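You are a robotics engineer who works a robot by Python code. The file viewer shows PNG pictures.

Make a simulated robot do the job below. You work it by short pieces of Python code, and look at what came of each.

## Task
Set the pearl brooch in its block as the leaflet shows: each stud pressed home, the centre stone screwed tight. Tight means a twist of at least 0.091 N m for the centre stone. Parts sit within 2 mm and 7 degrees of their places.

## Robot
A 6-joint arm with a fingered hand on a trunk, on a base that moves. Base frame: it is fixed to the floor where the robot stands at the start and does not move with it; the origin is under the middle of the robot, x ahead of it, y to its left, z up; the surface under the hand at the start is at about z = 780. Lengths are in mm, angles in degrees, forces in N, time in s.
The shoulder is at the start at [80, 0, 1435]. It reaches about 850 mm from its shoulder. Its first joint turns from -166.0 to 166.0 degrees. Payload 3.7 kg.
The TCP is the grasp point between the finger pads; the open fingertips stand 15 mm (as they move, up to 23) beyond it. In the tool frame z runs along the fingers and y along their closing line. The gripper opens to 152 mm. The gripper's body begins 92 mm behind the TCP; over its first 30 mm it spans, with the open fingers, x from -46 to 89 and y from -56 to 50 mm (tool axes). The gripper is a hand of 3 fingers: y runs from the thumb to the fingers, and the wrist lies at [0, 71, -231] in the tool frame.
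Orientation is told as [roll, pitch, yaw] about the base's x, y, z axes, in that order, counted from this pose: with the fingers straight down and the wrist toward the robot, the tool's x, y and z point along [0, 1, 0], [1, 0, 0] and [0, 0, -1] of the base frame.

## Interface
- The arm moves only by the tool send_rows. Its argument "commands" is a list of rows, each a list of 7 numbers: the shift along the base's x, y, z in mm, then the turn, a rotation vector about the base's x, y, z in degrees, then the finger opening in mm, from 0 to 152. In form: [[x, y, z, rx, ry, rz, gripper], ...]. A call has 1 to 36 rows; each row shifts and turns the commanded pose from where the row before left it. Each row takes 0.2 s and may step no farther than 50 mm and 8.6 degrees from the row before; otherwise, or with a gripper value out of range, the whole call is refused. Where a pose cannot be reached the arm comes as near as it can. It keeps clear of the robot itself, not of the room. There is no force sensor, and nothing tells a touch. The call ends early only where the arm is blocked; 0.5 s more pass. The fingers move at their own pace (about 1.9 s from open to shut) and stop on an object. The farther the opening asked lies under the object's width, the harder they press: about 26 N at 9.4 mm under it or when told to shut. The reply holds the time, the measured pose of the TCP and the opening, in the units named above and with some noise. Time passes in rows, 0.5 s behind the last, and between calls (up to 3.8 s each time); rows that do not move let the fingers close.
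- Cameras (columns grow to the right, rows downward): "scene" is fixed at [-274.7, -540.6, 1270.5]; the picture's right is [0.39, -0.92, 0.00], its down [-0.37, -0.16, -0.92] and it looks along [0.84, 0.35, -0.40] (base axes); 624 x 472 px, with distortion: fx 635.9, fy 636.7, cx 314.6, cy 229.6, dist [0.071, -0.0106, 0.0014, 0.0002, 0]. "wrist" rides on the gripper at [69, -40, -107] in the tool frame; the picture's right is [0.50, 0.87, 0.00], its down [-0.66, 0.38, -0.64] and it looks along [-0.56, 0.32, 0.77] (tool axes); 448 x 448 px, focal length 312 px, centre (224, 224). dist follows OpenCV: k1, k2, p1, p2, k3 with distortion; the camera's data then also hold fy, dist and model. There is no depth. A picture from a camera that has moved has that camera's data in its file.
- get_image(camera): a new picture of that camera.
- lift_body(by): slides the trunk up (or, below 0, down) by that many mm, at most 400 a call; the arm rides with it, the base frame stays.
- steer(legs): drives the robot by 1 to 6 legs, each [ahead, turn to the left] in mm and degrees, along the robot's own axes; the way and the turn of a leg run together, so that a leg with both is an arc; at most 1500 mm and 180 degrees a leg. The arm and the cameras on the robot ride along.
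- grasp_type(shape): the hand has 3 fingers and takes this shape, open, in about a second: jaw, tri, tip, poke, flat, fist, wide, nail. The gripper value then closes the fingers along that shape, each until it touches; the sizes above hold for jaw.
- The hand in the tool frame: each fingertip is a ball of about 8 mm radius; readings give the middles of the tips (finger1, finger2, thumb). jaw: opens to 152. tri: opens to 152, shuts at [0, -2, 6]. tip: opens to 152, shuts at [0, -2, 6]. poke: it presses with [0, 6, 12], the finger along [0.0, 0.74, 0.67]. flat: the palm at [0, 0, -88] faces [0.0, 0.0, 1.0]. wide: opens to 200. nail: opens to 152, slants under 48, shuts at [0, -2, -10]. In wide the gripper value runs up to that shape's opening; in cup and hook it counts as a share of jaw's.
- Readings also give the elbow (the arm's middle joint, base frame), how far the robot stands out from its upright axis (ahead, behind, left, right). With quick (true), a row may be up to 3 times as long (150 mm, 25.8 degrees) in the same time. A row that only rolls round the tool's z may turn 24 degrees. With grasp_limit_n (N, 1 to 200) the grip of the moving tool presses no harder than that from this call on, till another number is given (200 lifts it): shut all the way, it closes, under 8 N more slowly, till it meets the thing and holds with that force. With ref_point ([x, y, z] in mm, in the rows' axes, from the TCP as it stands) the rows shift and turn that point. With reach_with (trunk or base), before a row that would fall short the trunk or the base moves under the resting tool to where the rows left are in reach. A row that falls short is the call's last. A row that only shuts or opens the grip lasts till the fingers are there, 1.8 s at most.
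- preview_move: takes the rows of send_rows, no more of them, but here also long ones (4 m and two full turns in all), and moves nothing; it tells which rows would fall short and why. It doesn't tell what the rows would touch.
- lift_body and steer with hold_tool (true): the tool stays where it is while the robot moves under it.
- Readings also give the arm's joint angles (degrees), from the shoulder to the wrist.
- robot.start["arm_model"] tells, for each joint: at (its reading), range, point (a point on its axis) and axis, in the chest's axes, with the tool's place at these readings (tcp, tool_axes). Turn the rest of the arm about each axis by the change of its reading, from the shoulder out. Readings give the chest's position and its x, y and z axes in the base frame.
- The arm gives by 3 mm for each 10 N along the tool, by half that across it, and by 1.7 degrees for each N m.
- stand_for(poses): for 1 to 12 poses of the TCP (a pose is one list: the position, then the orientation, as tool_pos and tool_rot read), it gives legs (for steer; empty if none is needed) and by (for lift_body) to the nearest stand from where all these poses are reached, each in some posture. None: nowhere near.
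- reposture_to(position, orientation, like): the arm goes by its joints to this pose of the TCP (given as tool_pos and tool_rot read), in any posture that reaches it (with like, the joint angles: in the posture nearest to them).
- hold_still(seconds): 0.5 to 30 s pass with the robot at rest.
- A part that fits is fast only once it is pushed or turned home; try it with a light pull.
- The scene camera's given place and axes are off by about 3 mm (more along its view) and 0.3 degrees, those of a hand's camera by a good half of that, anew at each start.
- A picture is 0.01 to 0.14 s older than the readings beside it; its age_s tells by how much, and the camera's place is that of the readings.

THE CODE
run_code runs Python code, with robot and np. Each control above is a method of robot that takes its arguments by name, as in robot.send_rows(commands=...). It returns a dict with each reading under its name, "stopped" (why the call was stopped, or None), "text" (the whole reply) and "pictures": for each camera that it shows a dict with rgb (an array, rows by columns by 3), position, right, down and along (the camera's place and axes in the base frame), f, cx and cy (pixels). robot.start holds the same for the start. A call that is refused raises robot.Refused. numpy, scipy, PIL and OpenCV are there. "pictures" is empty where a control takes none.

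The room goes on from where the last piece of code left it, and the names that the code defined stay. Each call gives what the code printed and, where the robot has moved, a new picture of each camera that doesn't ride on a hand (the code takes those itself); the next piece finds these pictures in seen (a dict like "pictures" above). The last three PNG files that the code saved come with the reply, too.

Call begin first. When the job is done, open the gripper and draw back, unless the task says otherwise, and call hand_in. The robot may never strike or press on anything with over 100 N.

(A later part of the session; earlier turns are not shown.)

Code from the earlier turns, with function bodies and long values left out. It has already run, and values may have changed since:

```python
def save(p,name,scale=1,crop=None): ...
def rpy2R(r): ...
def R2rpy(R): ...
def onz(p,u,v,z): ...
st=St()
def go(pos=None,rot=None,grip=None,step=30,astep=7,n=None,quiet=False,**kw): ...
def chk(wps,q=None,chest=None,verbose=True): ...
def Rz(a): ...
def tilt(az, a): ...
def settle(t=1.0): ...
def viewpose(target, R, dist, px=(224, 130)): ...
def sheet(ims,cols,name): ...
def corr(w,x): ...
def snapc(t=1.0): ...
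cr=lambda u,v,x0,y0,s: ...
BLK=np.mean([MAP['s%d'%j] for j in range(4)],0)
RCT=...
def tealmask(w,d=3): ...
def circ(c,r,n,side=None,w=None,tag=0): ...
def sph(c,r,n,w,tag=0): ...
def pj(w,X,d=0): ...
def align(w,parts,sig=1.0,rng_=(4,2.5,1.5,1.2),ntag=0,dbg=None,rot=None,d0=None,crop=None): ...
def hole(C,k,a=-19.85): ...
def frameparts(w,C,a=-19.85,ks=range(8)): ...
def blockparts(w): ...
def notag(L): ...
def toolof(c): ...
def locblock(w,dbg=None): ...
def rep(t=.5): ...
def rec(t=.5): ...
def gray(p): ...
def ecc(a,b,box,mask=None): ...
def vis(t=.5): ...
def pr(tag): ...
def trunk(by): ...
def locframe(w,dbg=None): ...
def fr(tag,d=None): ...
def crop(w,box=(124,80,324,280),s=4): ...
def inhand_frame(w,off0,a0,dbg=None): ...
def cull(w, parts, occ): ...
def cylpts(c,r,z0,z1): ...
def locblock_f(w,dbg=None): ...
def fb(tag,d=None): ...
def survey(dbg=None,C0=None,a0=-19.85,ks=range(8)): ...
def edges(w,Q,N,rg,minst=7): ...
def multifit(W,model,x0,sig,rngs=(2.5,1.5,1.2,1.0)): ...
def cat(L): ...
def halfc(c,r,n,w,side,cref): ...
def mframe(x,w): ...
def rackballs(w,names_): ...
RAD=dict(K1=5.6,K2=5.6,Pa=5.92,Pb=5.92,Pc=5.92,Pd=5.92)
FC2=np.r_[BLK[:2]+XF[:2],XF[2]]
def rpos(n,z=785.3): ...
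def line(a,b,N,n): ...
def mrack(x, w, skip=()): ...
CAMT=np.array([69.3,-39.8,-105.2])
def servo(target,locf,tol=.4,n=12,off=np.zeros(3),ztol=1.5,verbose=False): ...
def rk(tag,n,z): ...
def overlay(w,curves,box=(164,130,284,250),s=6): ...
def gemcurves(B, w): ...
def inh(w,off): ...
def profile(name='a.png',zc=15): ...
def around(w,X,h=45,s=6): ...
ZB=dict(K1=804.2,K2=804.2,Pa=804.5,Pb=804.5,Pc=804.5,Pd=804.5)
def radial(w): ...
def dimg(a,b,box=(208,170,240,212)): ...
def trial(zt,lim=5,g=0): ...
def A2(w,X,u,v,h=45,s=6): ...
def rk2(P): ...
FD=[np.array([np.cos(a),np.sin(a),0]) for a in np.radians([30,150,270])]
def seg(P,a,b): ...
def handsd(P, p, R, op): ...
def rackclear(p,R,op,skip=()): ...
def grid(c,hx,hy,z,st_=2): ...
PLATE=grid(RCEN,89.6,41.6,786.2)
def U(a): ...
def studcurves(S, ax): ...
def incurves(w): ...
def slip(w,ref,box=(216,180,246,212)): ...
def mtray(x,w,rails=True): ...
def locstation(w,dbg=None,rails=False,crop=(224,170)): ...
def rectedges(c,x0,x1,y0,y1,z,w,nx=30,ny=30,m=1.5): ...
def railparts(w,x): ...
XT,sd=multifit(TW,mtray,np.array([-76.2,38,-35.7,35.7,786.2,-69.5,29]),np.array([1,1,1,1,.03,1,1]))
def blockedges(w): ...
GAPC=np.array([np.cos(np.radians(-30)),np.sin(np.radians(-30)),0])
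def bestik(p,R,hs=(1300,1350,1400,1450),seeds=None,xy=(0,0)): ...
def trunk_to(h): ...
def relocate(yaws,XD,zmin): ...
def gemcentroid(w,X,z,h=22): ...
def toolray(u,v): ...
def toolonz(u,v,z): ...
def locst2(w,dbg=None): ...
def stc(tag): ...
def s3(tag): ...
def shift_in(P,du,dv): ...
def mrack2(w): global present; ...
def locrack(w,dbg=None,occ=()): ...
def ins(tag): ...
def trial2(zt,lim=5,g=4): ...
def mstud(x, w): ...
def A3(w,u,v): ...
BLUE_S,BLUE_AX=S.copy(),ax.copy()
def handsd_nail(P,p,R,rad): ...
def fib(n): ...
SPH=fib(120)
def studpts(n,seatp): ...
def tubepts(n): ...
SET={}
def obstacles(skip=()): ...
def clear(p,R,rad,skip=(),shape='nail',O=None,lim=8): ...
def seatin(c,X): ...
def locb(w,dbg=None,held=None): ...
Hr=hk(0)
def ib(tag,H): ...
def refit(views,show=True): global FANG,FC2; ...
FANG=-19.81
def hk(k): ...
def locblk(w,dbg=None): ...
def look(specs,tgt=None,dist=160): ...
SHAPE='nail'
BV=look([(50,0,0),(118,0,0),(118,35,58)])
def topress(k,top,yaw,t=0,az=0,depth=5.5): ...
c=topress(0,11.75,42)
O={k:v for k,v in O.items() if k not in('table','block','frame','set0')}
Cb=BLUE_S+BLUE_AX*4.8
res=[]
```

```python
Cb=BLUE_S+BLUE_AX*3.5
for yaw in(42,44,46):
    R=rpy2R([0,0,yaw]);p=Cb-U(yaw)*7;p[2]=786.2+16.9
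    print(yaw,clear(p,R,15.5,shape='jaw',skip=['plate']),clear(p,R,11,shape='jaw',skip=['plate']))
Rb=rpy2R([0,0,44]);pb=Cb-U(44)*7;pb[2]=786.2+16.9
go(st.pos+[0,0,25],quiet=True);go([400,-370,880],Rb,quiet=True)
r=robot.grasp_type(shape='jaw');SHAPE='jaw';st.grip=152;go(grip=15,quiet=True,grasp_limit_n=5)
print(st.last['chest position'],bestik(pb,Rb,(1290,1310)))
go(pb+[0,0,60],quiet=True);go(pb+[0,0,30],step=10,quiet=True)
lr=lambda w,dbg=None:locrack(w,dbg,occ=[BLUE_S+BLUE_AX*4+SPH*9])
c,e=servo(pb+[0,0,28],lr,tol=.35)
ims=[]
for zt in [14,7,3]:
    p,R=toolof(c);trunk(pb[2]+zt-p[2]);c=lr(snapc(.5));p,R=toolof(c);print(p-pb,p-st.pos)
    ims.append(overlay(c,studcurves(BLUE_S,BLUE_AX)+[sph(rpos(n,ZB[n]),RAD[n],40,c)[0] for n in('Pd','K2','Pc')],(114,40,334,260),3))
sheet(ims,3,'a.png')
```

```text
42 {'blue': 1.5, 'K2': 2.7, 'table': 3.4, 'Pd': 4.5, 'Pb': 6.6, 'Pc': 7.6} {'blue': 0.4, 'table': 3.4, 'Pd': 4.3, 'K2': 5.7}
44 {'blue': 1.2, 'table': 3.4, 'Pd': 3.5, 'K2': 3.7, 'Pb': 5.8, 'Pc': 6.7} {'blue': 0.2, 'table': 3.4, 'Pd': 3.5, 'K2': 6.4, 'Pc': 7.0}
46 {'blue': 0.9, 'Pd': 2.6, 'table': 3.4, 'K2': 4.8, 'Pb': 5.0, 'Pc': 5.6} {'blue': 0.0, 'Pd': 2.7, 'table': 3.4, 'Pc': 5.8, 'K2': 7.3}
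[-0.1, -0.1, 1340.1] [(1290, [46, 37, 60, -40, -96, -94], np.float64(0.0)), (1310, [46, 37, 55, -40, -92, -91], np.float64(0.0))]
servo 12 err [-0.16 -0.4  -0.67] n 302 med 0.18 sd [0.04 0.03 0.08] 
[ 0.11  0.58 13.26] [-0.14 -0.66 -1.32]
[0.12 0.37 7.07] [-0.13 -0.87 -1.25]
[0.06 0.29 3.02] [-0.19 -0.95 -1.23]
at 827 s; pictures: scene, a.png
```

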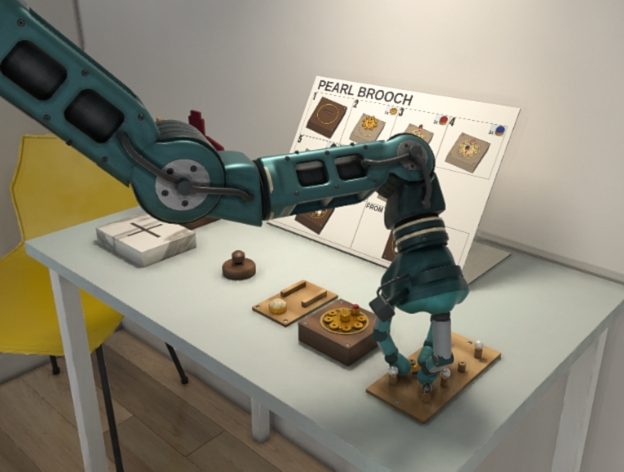

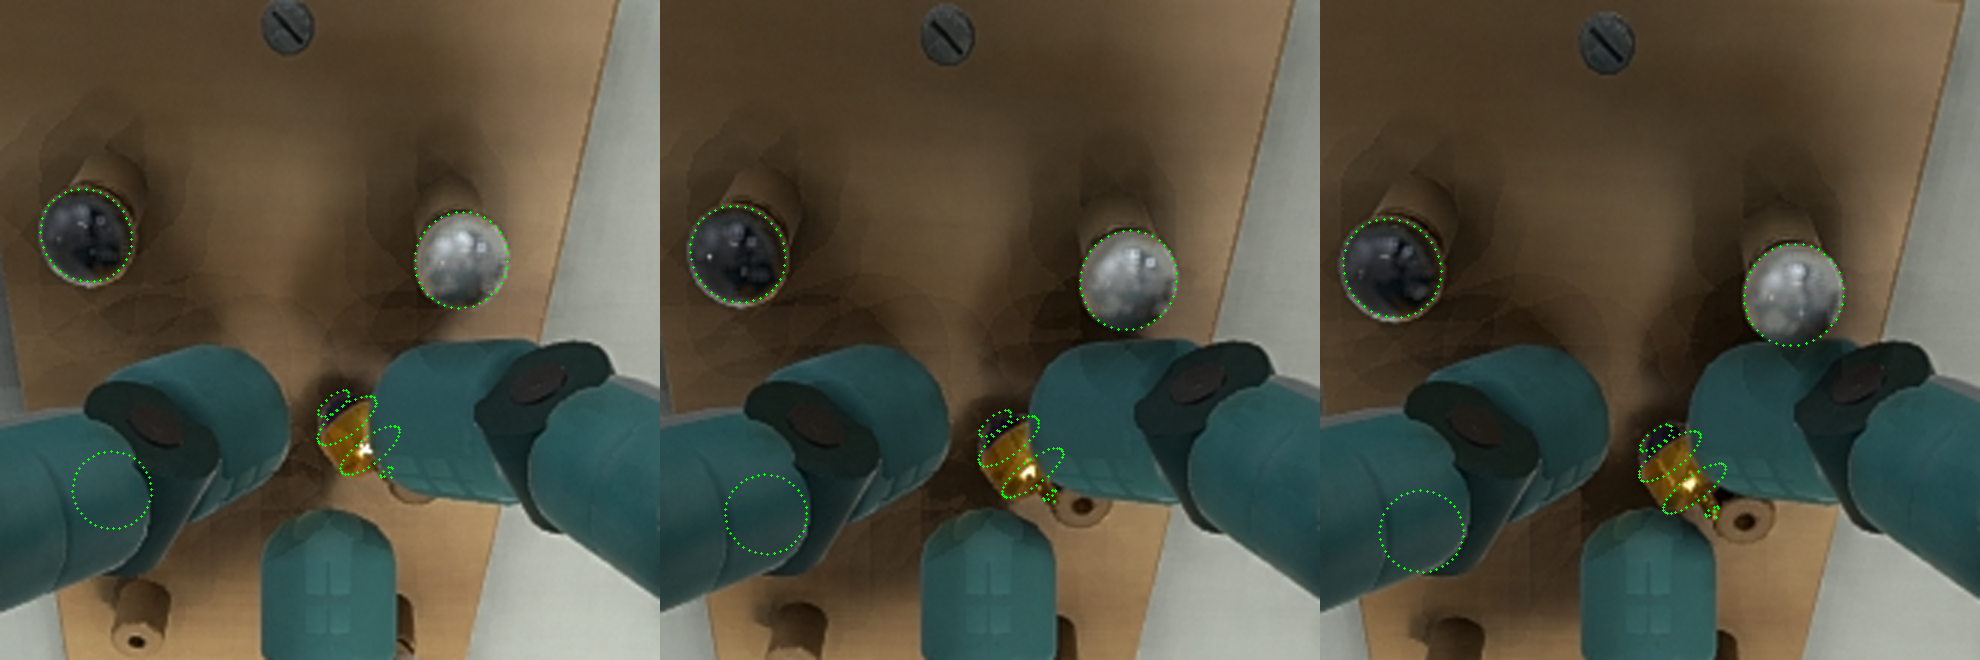

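```python
trunk(-3);c=lr(snapc(.5));p,R=toolof(c);print(p-pb,p-st.pos)
S_in=R.T@(BLUE_S-p);A_in=R.T@BLUE_AX;bx=(184,150,274,240)
ims=[overlay(c,incurves(c),bx,5)]
go(grip=4,grasp_limit_n=5,quiet=True);settle(1);c=lr(snapc(.5));p,R=toolof(c);print(p-pb,c['op'],radial(c));ims.append(overlay(c,incurves(c),bx,5))
trunk(3);w=snapc(1);print(w['op'],radial(w));ims.append(overlay(w,incurves(w),bx,5))
trunk(3);w=snapc(2);print(w['op'],radial(w));ims.append(overlay(w,incurves(w),bx,5))
sheet(ims,4,'a.png')
```

```text
[0.02 0.42 0.22] [-0.23 -0.82 -1.03]
[0.08 0.4  0.13] 10.9 [13.83 11.68  9.7 ]
10.9 [13.83 11.68  9.7 ]
10.9 [13.83 11.68  9.7 ]
at 836 s; pictures: scene, a.png
```

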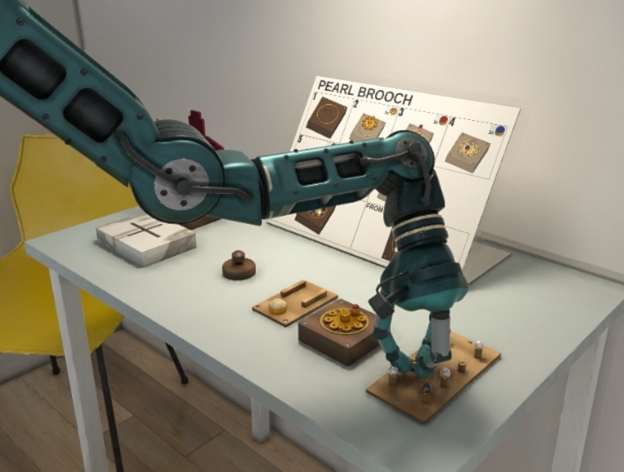

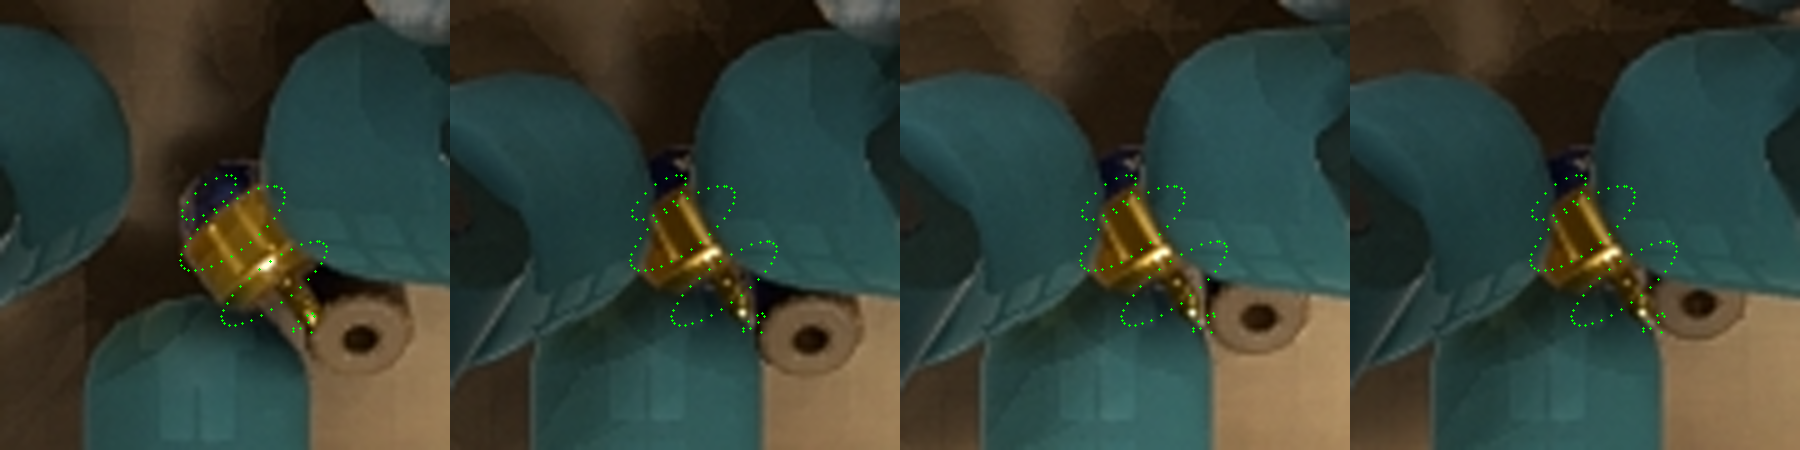

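```python
import inspect
print(st.pos, R2rpy(st.R), st.grip)
print({k:v for k,v in st.last.items() if k not in('pictures','text')})
```

```text
A2 (w, X, u, v, h=45, s=6)
A3 (w, u, v)
R2rpy (R)
Rz (a)
U (a)
align (w, parts, sig=1.0, rng_=(4, 2.5, 1.5, 1.2), ntag=0, dbg=None, rot=None, d0=None, crop=None)
allik (pos, R, chest, n=14)
around (w, X, h=45, s=6)
bestik (p, R, hs=(1300, 1350, 1400, 1450), seeds=None, xy=(0, 0))
blockedges (w)
blockparts (w)
bundle (free=0, verbose=True)
camK (p)
camR (p)
cat (L)
chk (wps, q=None, chest=None, verbose=True)
circ (c, r, n, side=None, w=None, tag=0)
clear (p, R, rad, skip=(), shape='nail', O=None, lim=8)
cmdcam (w, p, R)
corr (w, x)
cr (u, v, x0, y0, s)
crop (w, box=(124, 80, 324, 280), s=4)
cull (w, parts, occ)
cylpts (c, r, z0, z1)
dimg (a, b, box=(208, 170, 240, 212))
ecc (a, b, box, mask=None)
edges (w, Q, N, rg, minst=7)
fb (tag, d=None)
fib (n)
findring (w, c, z=808)
findscrew (w, X)
fitball (w, X, r0=5.5, amask=None, dbg=None, band=1.5, fixr=False)
fk (q, pts=False)
fr (tag, d=None)
frameparts (w, C, a=-19.85, ks=range(0, 8))
gemcentroid (w, X, z, h=22)
gemcurves (B, w)
gray (p)
grid (c, hx, hy, z, st_=2)
halfc (c, r, n, w, side, cref)
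handsd (P, p, R, op)
handsd_nail (P, p, R, rad)
hk (k)
hole (C, k, a=-19.85)
ib (tag, H)
ik (pos, R, chest, qi, yawc=0)
incurves (w)
inh (w, off)
inhand_frame (w, off0, a0, dbg=None)
ins (tag)
l3 (u, v, n, fr=0)
leafpose (u, v, dist)
least_squares (fun, x0, jac='2-point', bounds=(-inf, inf), method='trf', ftol=1e-08, xtol=1e-08, gtol=1e-08, x_scale=None, loss='linear', f_scale=1.0, diff_step=None, tr_solver=None, tr_options=None, jac_sparsity=None, max_nfev=None, verbose=0, args=(), kwargs=None, callback=None, workers=None)
lf (w, dbg=None)
line (a, b, N, n)
loc (w, pairs, sig=0.8)
locb (w, dbg=None, held=None)
locblk (w, dbg=None)
locblock (w, dbg=None)
locblock_f (w, dbg=None)
locframe (w, dbg=None)
locrack (w, dbg=None, occ=())
locst2 (w, dbg=None)
locst3 (w, dbg=None)
locstation (w, dbg=None, rails=False, crop=(224, 170))
look (specs, tgt=None, dist=160)
lowz (u, v, xy)
lr (w, dbg=None)
lz (w, u, v, xy)
mframe (x, w)
mkrows (pos, R, grip, step=30, astep=7, n=None, p0=None, Ra=None)
mrack (x, w, skip=())
mrack2 (w)
mstud (x, w)
mtray (x, w, rails=True)
multifit (W, model, x0, sig, rngs=(2.5, 1.5, 1.2, 1.0))
notag (L)
obstacles (skip=())
onz (p, u, v, z)
overlay (w, curves, box=(164, 130, 284, 250), s=6)
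pj (w, X, d=0)
pr (tag)
prev (pos, rot)
profile (name='a.png', zc=15)
proj (p, X)
rackballs (w, names_)
rackclear (p, R, op, skip=())
radial (w)
railparts (w, x)
ray (p, u, v)
rec (t=0.5)
rect (p, O, U, V, ur, vr, s=4)
rectedges (c, x0, x1, y0, y1, z, w, nx=30, ny=30, m=1.5)
refit (views, show=True)
relocate (yaws, XD, zmin)
rep (t=0.5)
rk (tag, n, z)
rk2 (P)
rod (a, t)
rpos (n, z=785.3)
rpy2R (r)
s3 (tag)
save (p, name, scale=1, crop=None)
sc (u, v)
scene ()
seatin (c, X)
seg (P, a, b)
send (rows, quiet=False, **kw)
servo (target, locf, tol=0.4, n=12, off=array([0., 0., 0.]), ztol=1.5, verbose=False)
settle (t=1.0)
sheet (ims, cols, name)
shift_in (P, du, dv)
show (r)
slip (w, ref, box=(216, 180, 246, 212))
snap (t=1.0)
snapc (t=1.0)
sph (c, r, n, w, tag=0)
stc (tag)
studcurves (S, ax)
studpts (n, seatp)
survey (dbg=None, C0=None, a0=-19.85, ks=range(0, 8))
sync (r)
t2w (c, half, s, u, v, z)
tealmask (w, d=3)
tilt (az, a)
toolof (c)
toolonz (u, v, z)
toolray (u, v)
top (p, c, z, half=60, s=4)
topress (k, top, yaw, t=0, az=0, depth=5.5)
tri (obs)
trial (zt, lim=5, g=0)
trial2 (zt, lim=5, g=4)
trunk (by)
trunk_to (h)
tubepts (n)
uncorr (w, x)
viewpose (target, R, dist, px=(224, 130))
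virt (w, X, half=10, s=10)
vis (t=0.5)
wrist ()
yawrange (pos, h, y0=140, cx=0, cy=0)
[ 376.41 -401.85  810.35] [ 0.  0. 44.] 4.0
{'stopped': None, 'time_s': 835.5, 'tool_pos': [375.3, -402.9, 810.0], 'tool_rot': [0.0, 0.1, 44.1], 'opening': 10.9, 'shape': 'jaw', 'fingertips': [[12.1, 6.7, 6.0], [-9.9, 6.2, 5.2], [0.0, -9.7, 3.9]], 'joint angles': [45.6, 36.5, 0.0, 55.8, -40.0, -91.9, -91.2], 'elbow': [244.7, -165.1, 1066.2], 'trunk travel left (down, up)': [-680.0, 160.0], 'robot x, y, heading': [1.0, -0.7, -0.0], 'stands out': [487.0, 268.0, 304.0, 456.0], 'chest position': [-0.6, -0.8, 1318.8], 'chest axes': [[1.0, 0.0, 0.0], [0.0, 1.0, 0.0001], [0.0, -0.0001, 1.0]]}
at 836 s; pictures: none, as the robot has not moved
```

```python
print(S_in,A_in,GAPC,CAMT,RCT,RAD,FD)
c0=snapc(.5)
trunk(10);c1=snapc(.5)
trunk(16);c2=snapc(.5)
sheet([overlay(c,incurves(c),(164,130,284,250),5) for c in (c0,c1,c2)],3,'a.png')
print([c['op'] for c in (c0,c1,c2)],st.pos)
```

```text
[-0.51  9.08  6.4 ] [ 0.07 -0.69  0.72] [ 0.87 -0.5   0.  ] [  69.3  -39.8 -105.2] [[ 0.5  -0.66 -0.56]
 [ 0.87  0.38  0.32]
 [ 0.   -0.64  0.77]] {'K1': 5.6, 'K2': 5.6, 'Pa': 5.92, 'Pb': 5.92, 'Pc': 5.92, 'Pd': 5.92} [array([0.87, 0.5 , 0.  ]), array([-0.87,  0.5 ,  0.  ]), array([-0., -1.,  0.])]
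[10.9, 10.9, 10.9] [ 376.41 -401.85  836.35]
at 841 s; pictures: scene, a.png
```

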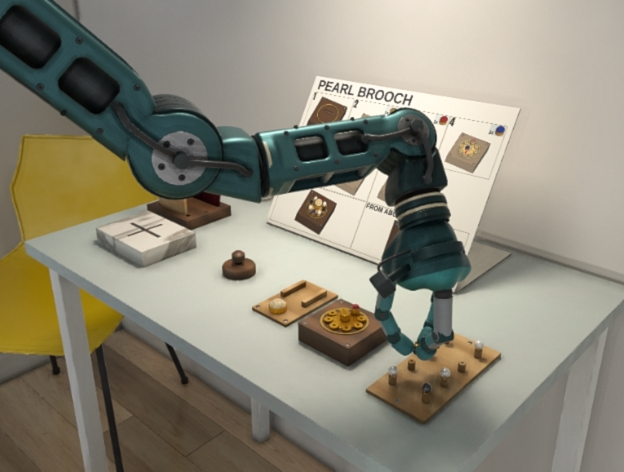

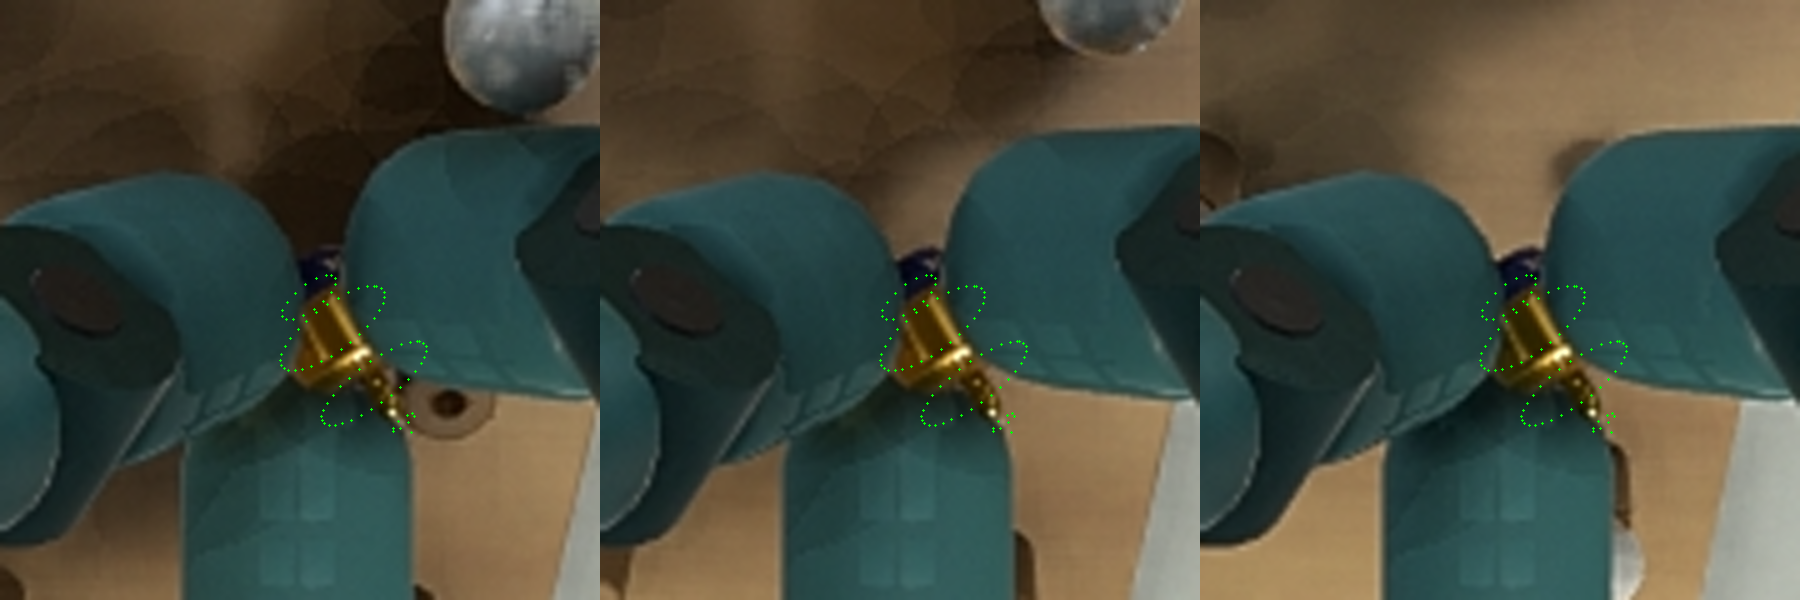

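```python
print(chk([([440,-390,834],[0,0,44]),([490,-360,834],[0,0,44]),([543,-297,834],[0,0,44])]))
ims=[overlay(c2,incurves(c2),(164,130,284,250),5)]
go([405,-397,834],step=5,quiet=True);c=snapc(.5);ims.append(overlay(c,incurves(c),(164,130,284,250),5));print(c['op'],c['tips'])
sheet(ims,2,'a.png')
```

```text
[ 440. -390.  834.] [ 0.  0. 44.] q [ 40.  51.   0.  27. -40. -84. -77.] worst 0.0
[ 490. -360.  834.] [ 0.  0. 44.] q [ 34.  57.   0.  13. -39. -80. -68.] worst 10.4
[ 543. -297.  834.] [ 0.  0. 44.] q [ 26.  57.   0.  13. -37. -84. -61.] worst 19.0
19.038041003845187
10.9 [[12.1  6.7  6. ]
 [-9.9  6.2  5.2]
 [ 0.  -9.7  3.9]]
at 845 s; pictures: scene, a.png
```

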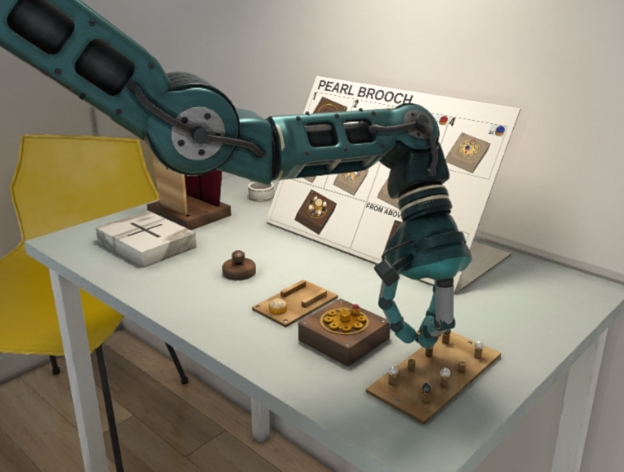

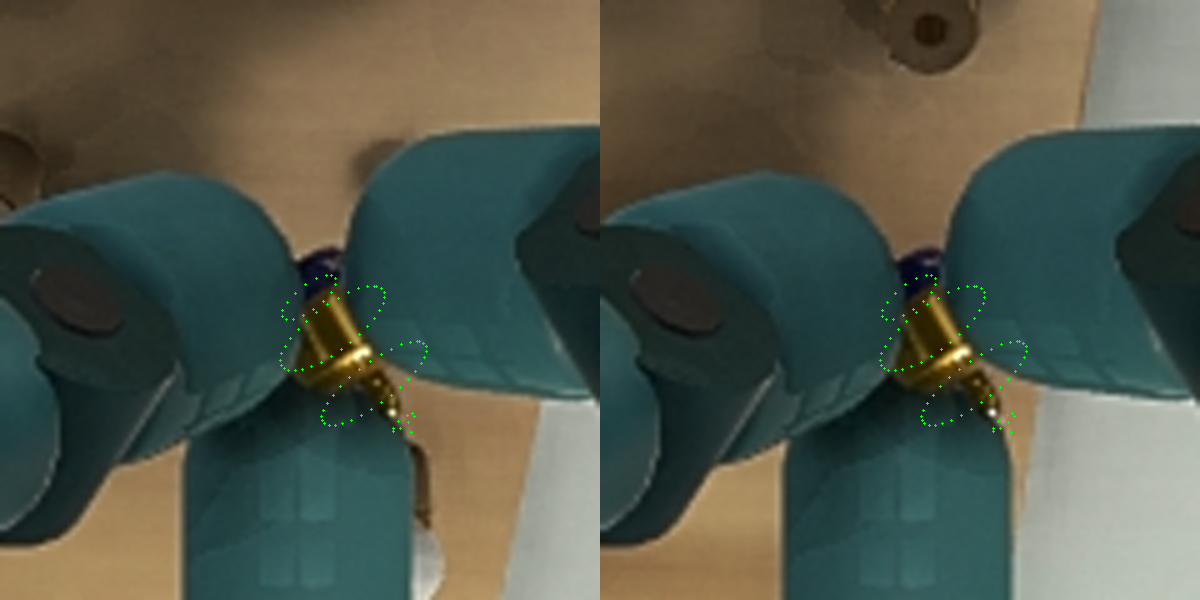

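```python
trunk_to(1290)
st.R=rpy2R([0,0,44])
c=snapc(.5);ims=[overlay(c,incurves(c),(164,130,284,250),5)];print(c['op'],st.pos)
print(chk([([440,-390,834],[0,0,44]),([490,-360,834],[0,0,44]),([543,-297,834],[0,0,44])]))
go([450,-385,834],step=6,quiet=True);c=snapc(.5);ims.append(overlay(c,incurves(c),(164,130,284,250),5));print(c['op'],c['tips'])
sheet(ims,2,'a.png')
```

```text
trunk [0.2, -0.2, 1291.9] tool moved [ 0.9  0.3 -0.3] None [43.0, 40.4, 0.0, 59.5, -40.5, -99.4, -94.1] [261.1, -166.8, 1054.6]
10.9 [ 403.7 -398.1  834.9]
[ 440. -390.  834.] [ 0.  0. 44.] q [ 40.  46.   0.  48. -40. -97. -88.] worst 0.0
[ 490. -360.  834.] [ 0.  0. 44.] q [ 34.  54.   0.  31. -39. -94. -78.] worst 0.0
[ 543. -297.  834.] [ 0.  0. 44.] q [ 26.  62.   0.  13. -37. -91. -65.] worst 4.5
4.498420711031296
10.9 [[12.1  6.7  6. ]
 [-9.9  6.2  5.2]
 [ 0.  -9.7  3.9]]
at 852 s; pictures: scene, a.png
```

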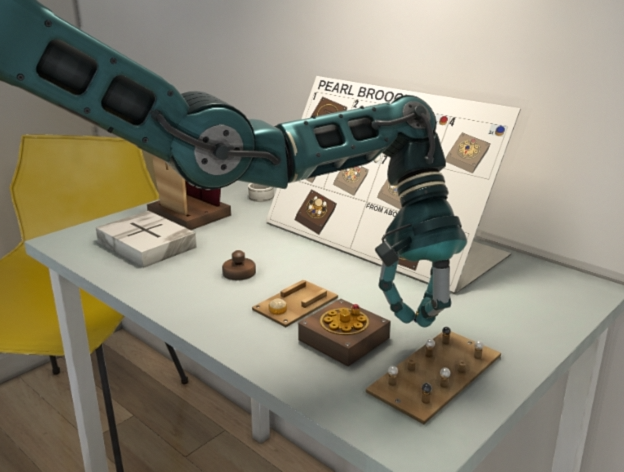

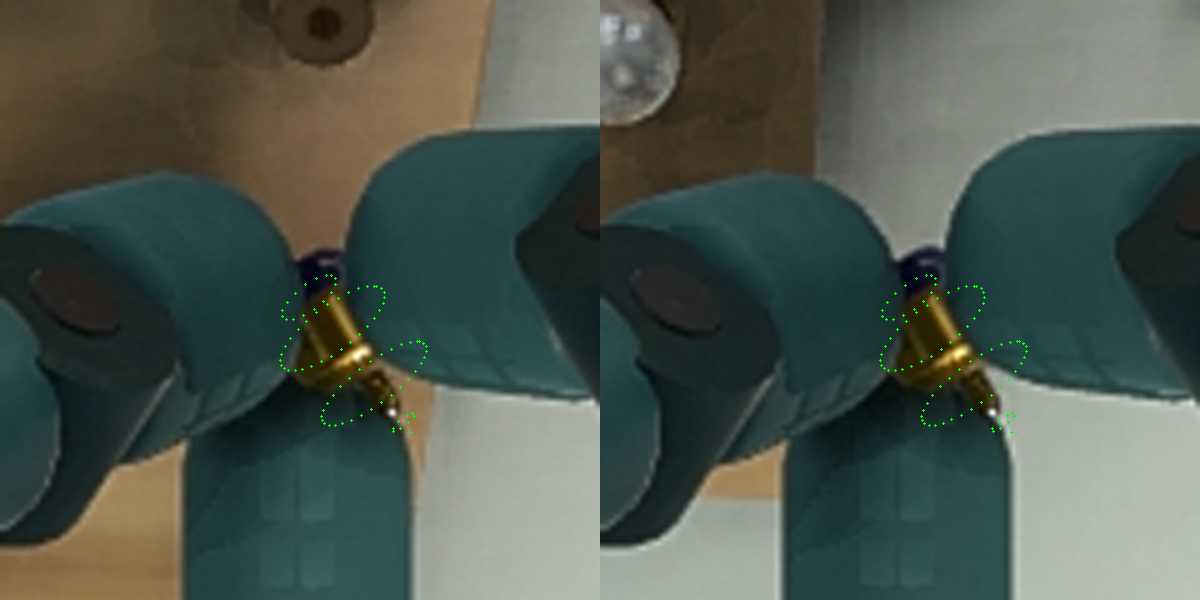

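```python
trunk_to(1268);st.R=rpy2R([0,0,44])
print(chk([([490,-362,834],[0,0,44]),([540,-300,830],[0,0,44])]))
go([490,-362,834],step=6,quiet=True);c=snapc(.5);ims=[overlay(c,incurves(c),(164,130,284,250),5)];print(c['op'])
go([540,-300,830],step=6,quiet=True);c=snapc(.5);ims.append(overlay(c,incurves(c),(164,130,284,250),5));print(c['op'])
sheet(ims,2,'a.png');save(c,'b.png',2)
for y in (-10,0,10,20,130,140,150,160,170):
    print(y,round(chk([([540,-300,830],[0,0,y])],verbose=False),1))
print(st.last['joint angles'],st.last['chest position'])
```

```text
trunk [0.2, 0.3, 1266.7] tool moved [0.8 0.2 0. ] None [38.6, 47.0, 0.0, 51.5, -40.5, -101.2, -89.8] [295.2, -172.3, 1063.9]
[ 490. -362.  834.] [ 0.  0. 44.] q [ 34.  53.   0.  39. -40. -99. -82.] worst 0.0
[ 540. -300.  830.] [ 0.  0. 44.] q [ 26.  60.   0.  22. -38. -97. -70.] worst 0.0
3.545770161032077e-12
10.9
10.9
-10 26.5
0 23.4
10 19.2
20 14.1
130 0.0
140 0.0
150 32.4
160 64.8
170 97.2
[26.3, 59.4, 0.0, 24.6, -37.6, -97.7, -70.9] [-1.2, -1.0, 1264.7]
at 863 s; pictures: scene, a.png, b.png
```

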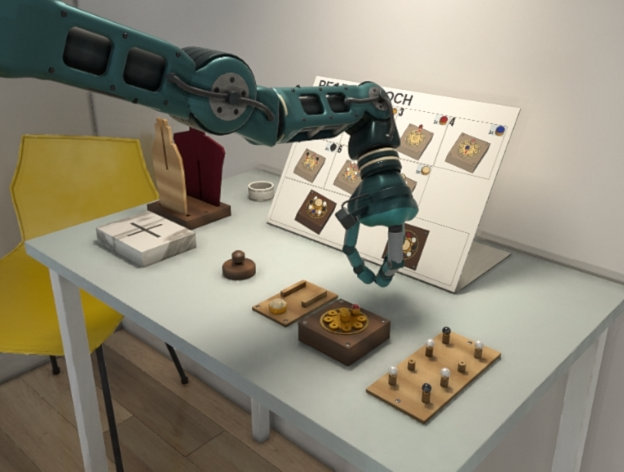

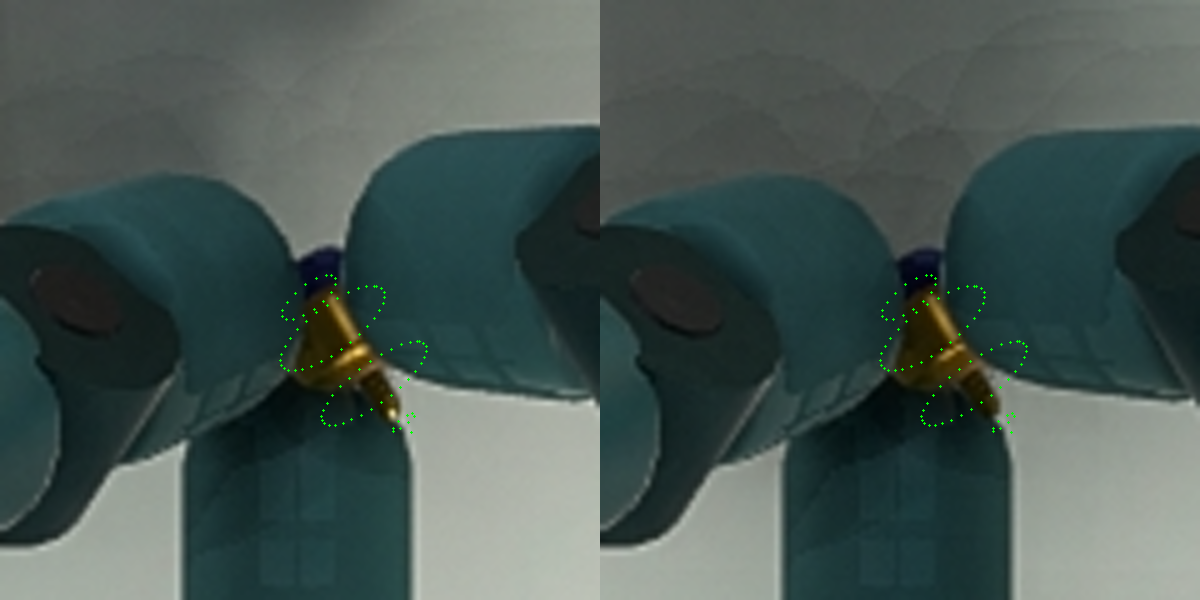

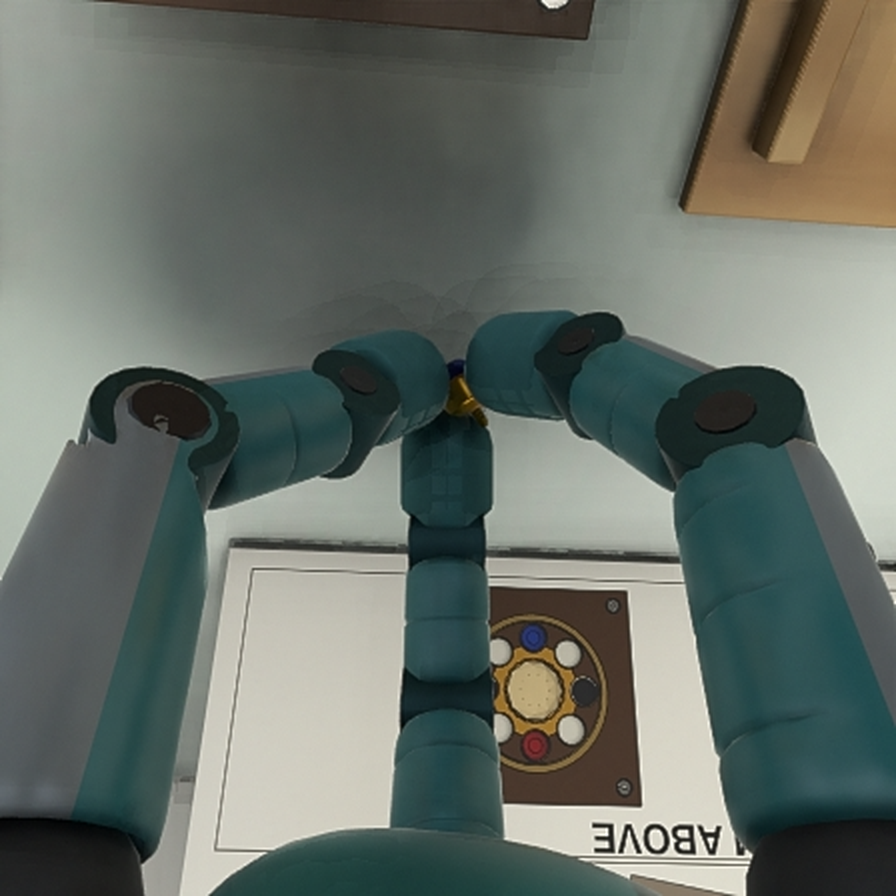

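```python
trunk(-22)
print(chk([([543,-300,st.pos[2]],[0,0,139])]))
print([clear(np.array([543,-300,797.]),rpy2R([0,0,y]),14,shape='jaw',lim=25) for y in (44,75,105,139)])
go([543,-300,st.pos[2]],[0,0,139],astep=2.5,quiet=True)
c=snapc(.5);dbg=[];c=locstation(c,dbg);p,R=toolof(c);print(p,st.pos,c['shift'],c['n'],c['sd'],c['op'])
sheet([overlay(c,incurves(c),(164,130,284,250),6),dbg[0]],2,'a.png');save(c,'b.png',2)
```

```text
[ 543. -300.  808.] [  0.   0. 139.] q [  32.   35.    0.   75.   -6.  -70. -171.] worst 0.0
1.4270008548435363e-11
[{'table': -2.7}, {'table': -2.7}, {'table': -2.7, 'block': 23.2}, {'table': -2.7}]
[ 539.69 -299.98  807.95] [ 543. -300.  808.] [-2.42  0.31  0.15] 76 [0.06 0.15 0.12] 10.9
at 875 s; pictures: scene, a.png, b.png
```

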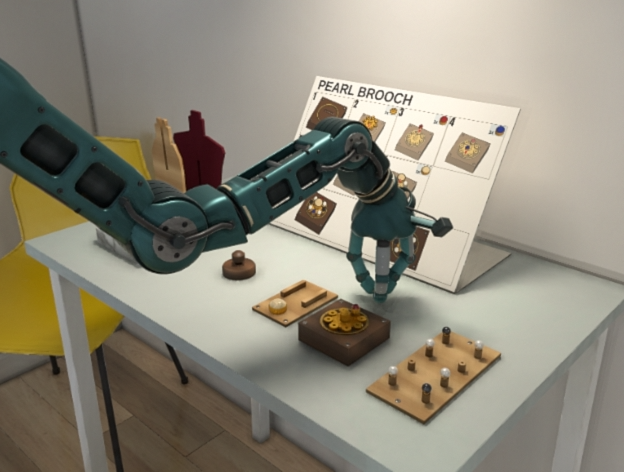

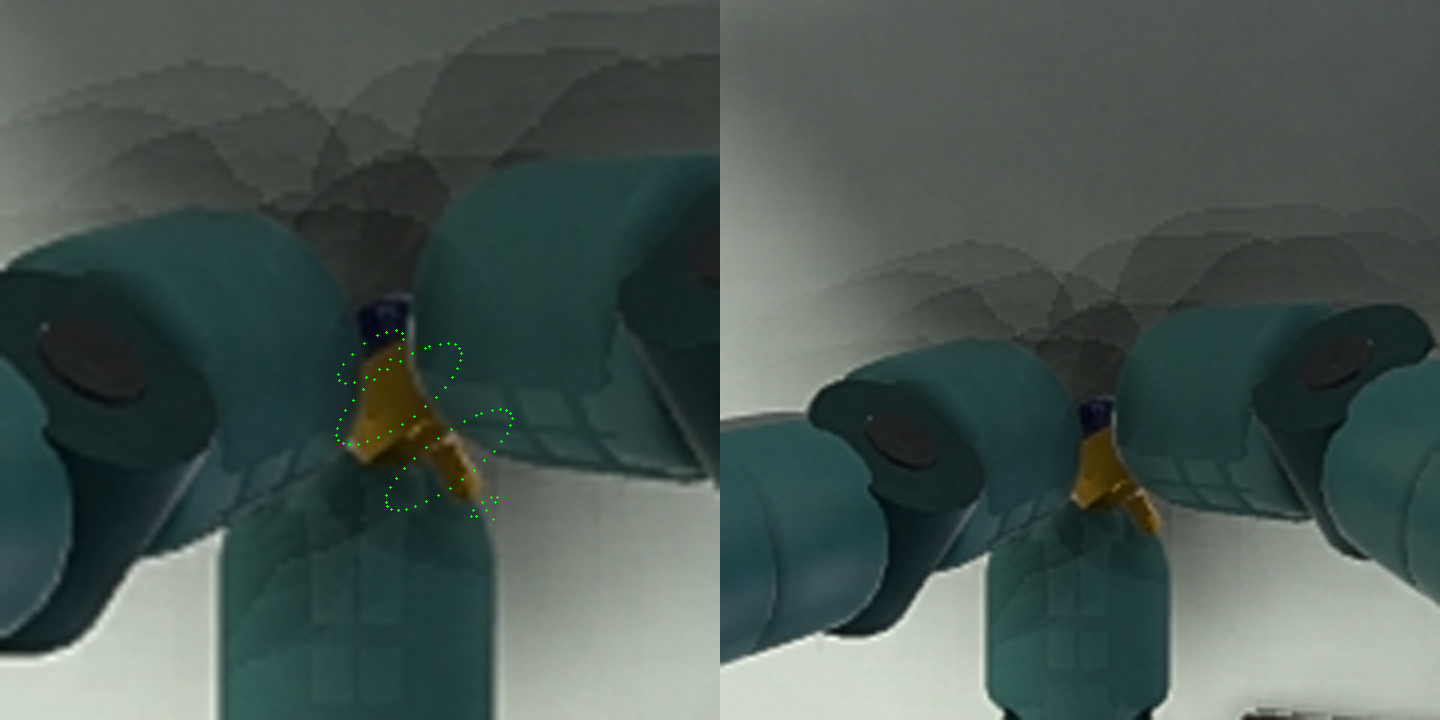

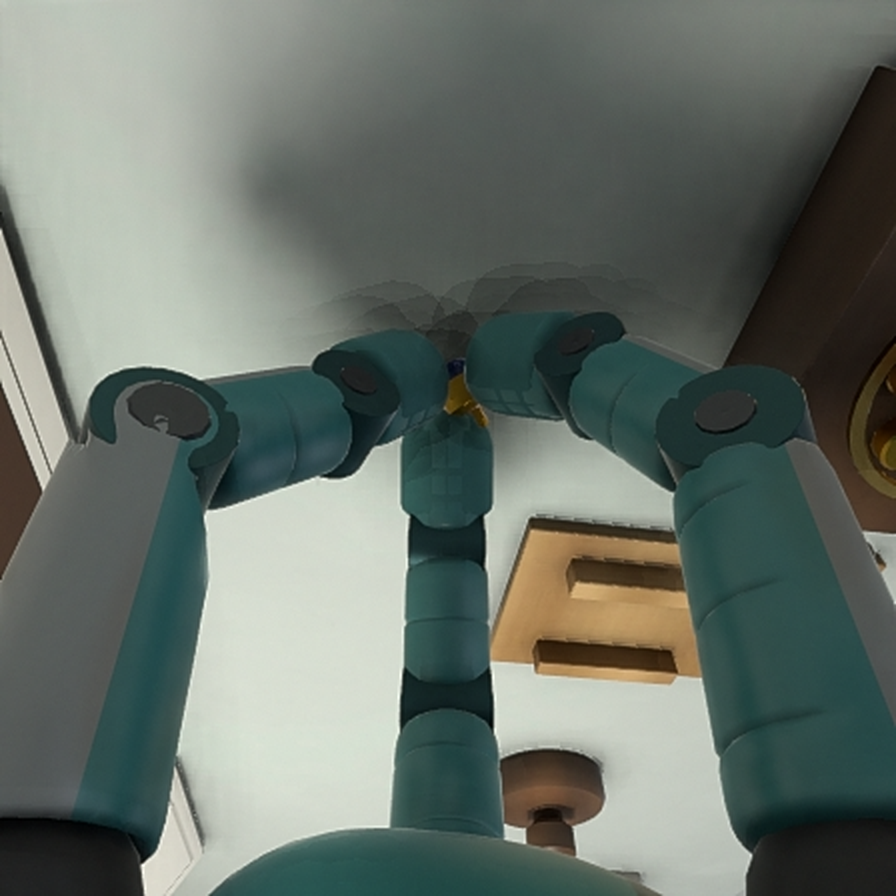

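```python
ims=[]
trunk(-10.3);c=locstation(snapc(.5));print(toolof(c)[0],st.pos);ims.append(crop(c,(164,130,284,250),5))
go(grip=15,n=3,quiet=True);c=snapc(.5);ims.append(crop(c,(164,130,284,250),5));print(c['op'],c['tips'][:,2])
go(grip=24,n=3,quiet=True);c=snapc(.5);ims.append(crop(c,(164,130,284,250),5));print(c['op'],c['tips'][:,2])
trunk(10);c=snapc(.5);ims.append(crop(c,(164,130,284,250),5))
trunk(18);c=snapc(.5);ims.append(crop(c,(164,100,284,220),5))
sheet(ims,3,'a.png')
```

```text
[ 539.84 -299.01  798.33] [ 543.  -300.   797.7]
15.6 [5.7 6.  7. ]
24.3 [6.3 5.9 6.1]
at 884 s; pictures: scene, a.png
```

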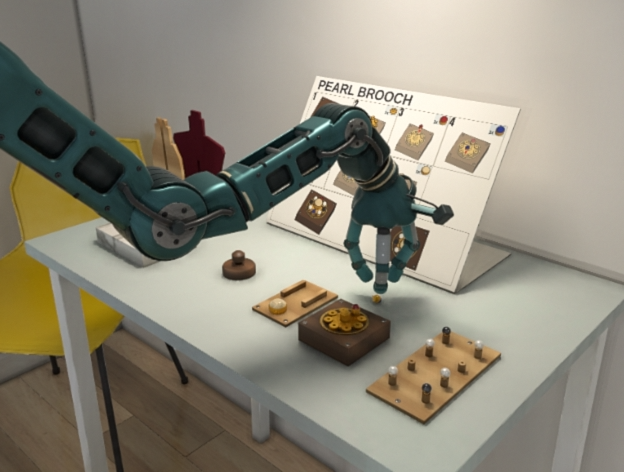

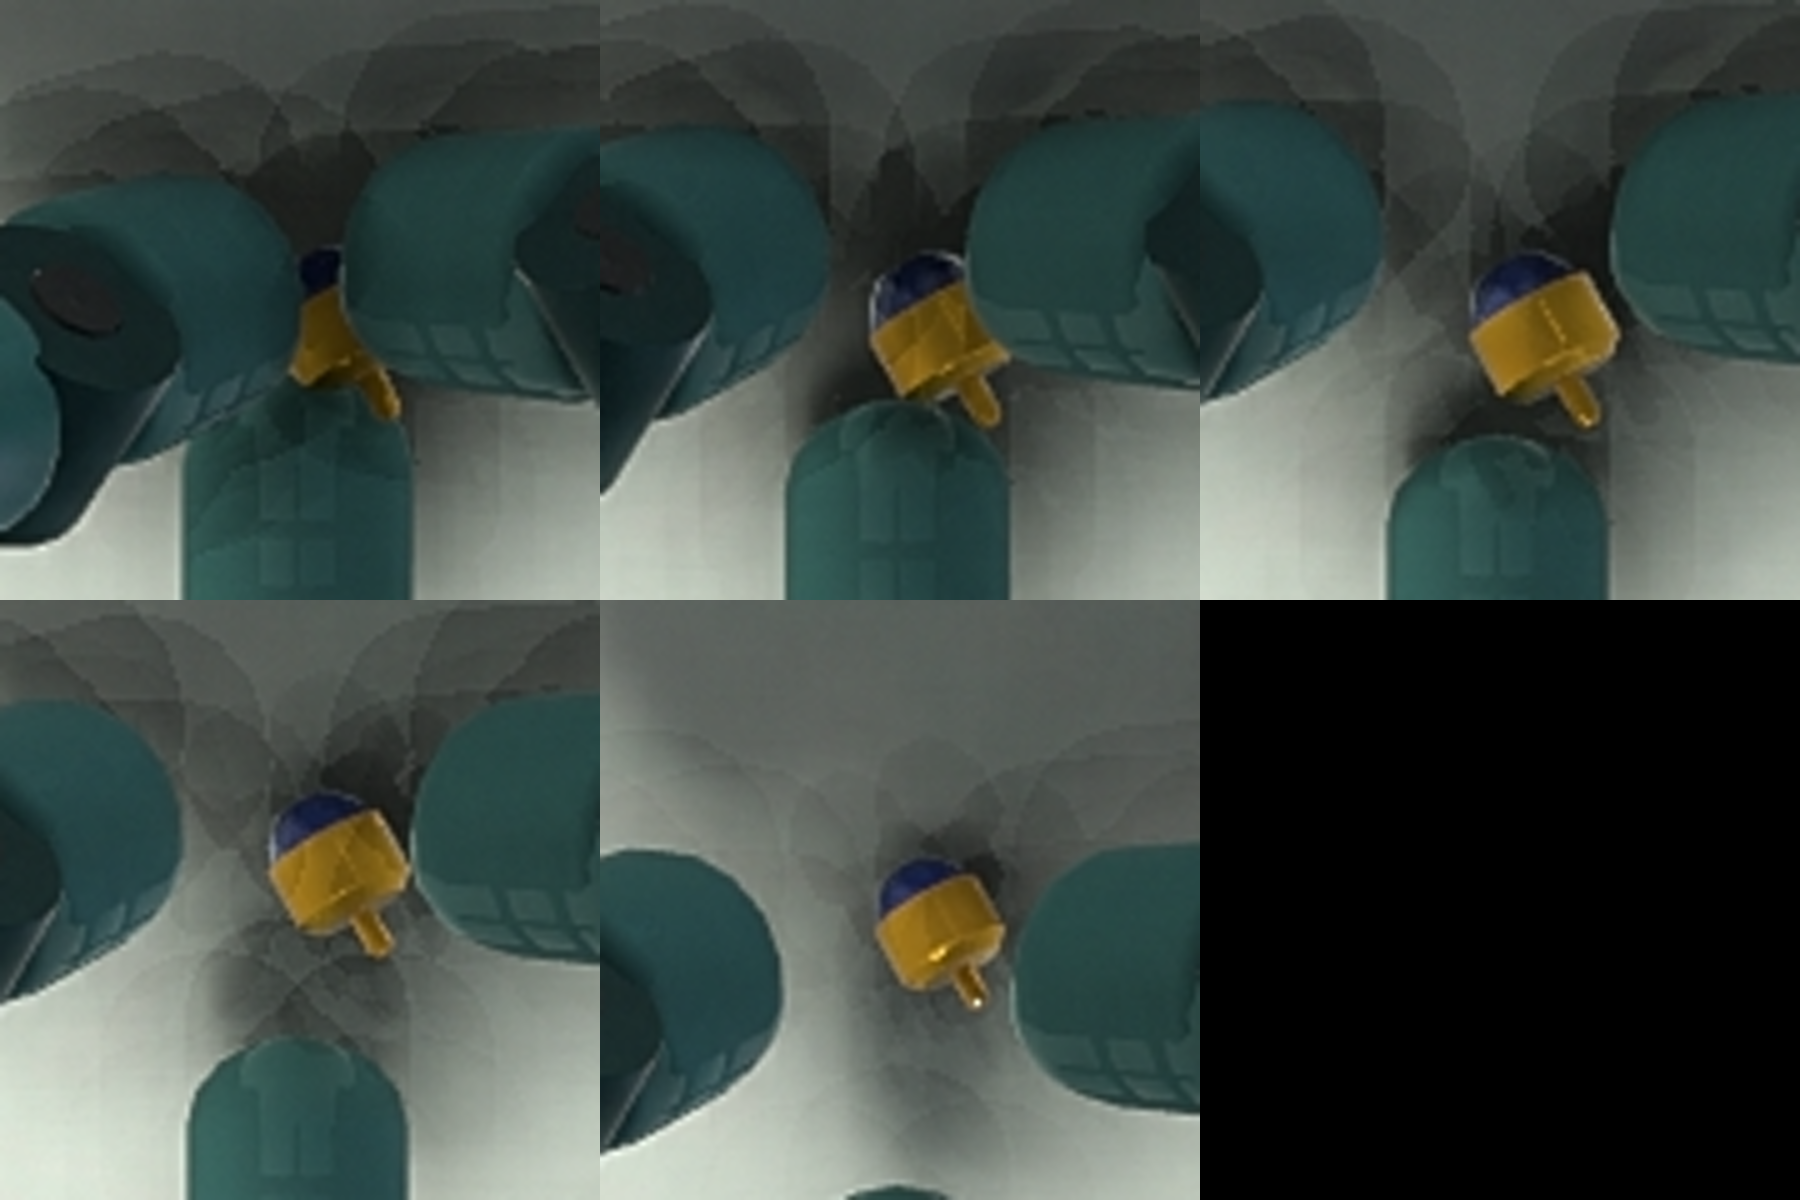

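```python
c1=locstation(snapc(.5))
def studfit(views,S0,A0,dbg=None):
    # silhouette/edge fit of a gem stud's pose
    def ax(x): return np.array([np.cos(np.radians(x[4]))*np.cos(np.radians(x[3])),np.cos(np.radians(x[4]))*np.sin(np.radians(x[3])),np.sin(np.radians(x[4]))])
    return ax
uvtip=(164+(976-600)/5,100+(1005-600)/5);uvmid=(164+(940-600)/5,100+(928-600)/5)
print(onz(c1,*uvmid,786.5))
go([530,-300,880],[0,0,100],quiet=True)
r=robot.grasp_type(shape='nail');st.last=r;st.grip=152;SHAPE='nail'
go(grip=40,n=8,quiet=True)
X=onz(c1,*uvmid,786.5)
V=[c1]
for yaw in (100,45):
    R=rpy2R([0,0,yaw]);p=viewpose(X,R,165,(224,150));print(p,clear(p,R,28,lim=15),chk([(p,R)],verbose=False))
    go(p,R,quiet=True);V.append(locstation(snapc(1)));print(V[-1]['shift'],V[-1]['n'],V[-1]['sd'])
sheet([around(v,X,30,10) for v in V],3,'a.png');print([np.clip(pj(v,X[None])[0].astype(int),30,418)-30 for v in V])
```

```text
[ 536.32 -296.61  786.5 ]
[ 540.51 -292.79  826.93] {} 4.479633712900355e-12
[-0.1   1.49 -2.1 ] 73 [0.03 0.08 0.13]
[ 541.85 -297.86  826.93] {} 7.84861212887462e-12
[-0.48  1.39 -1.55] 44 [0.08 0.1  0.25]
[array([202, 135]), array([189, 122]), array([191, 121])]
at 896 s; pictures: scene, a.png
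```

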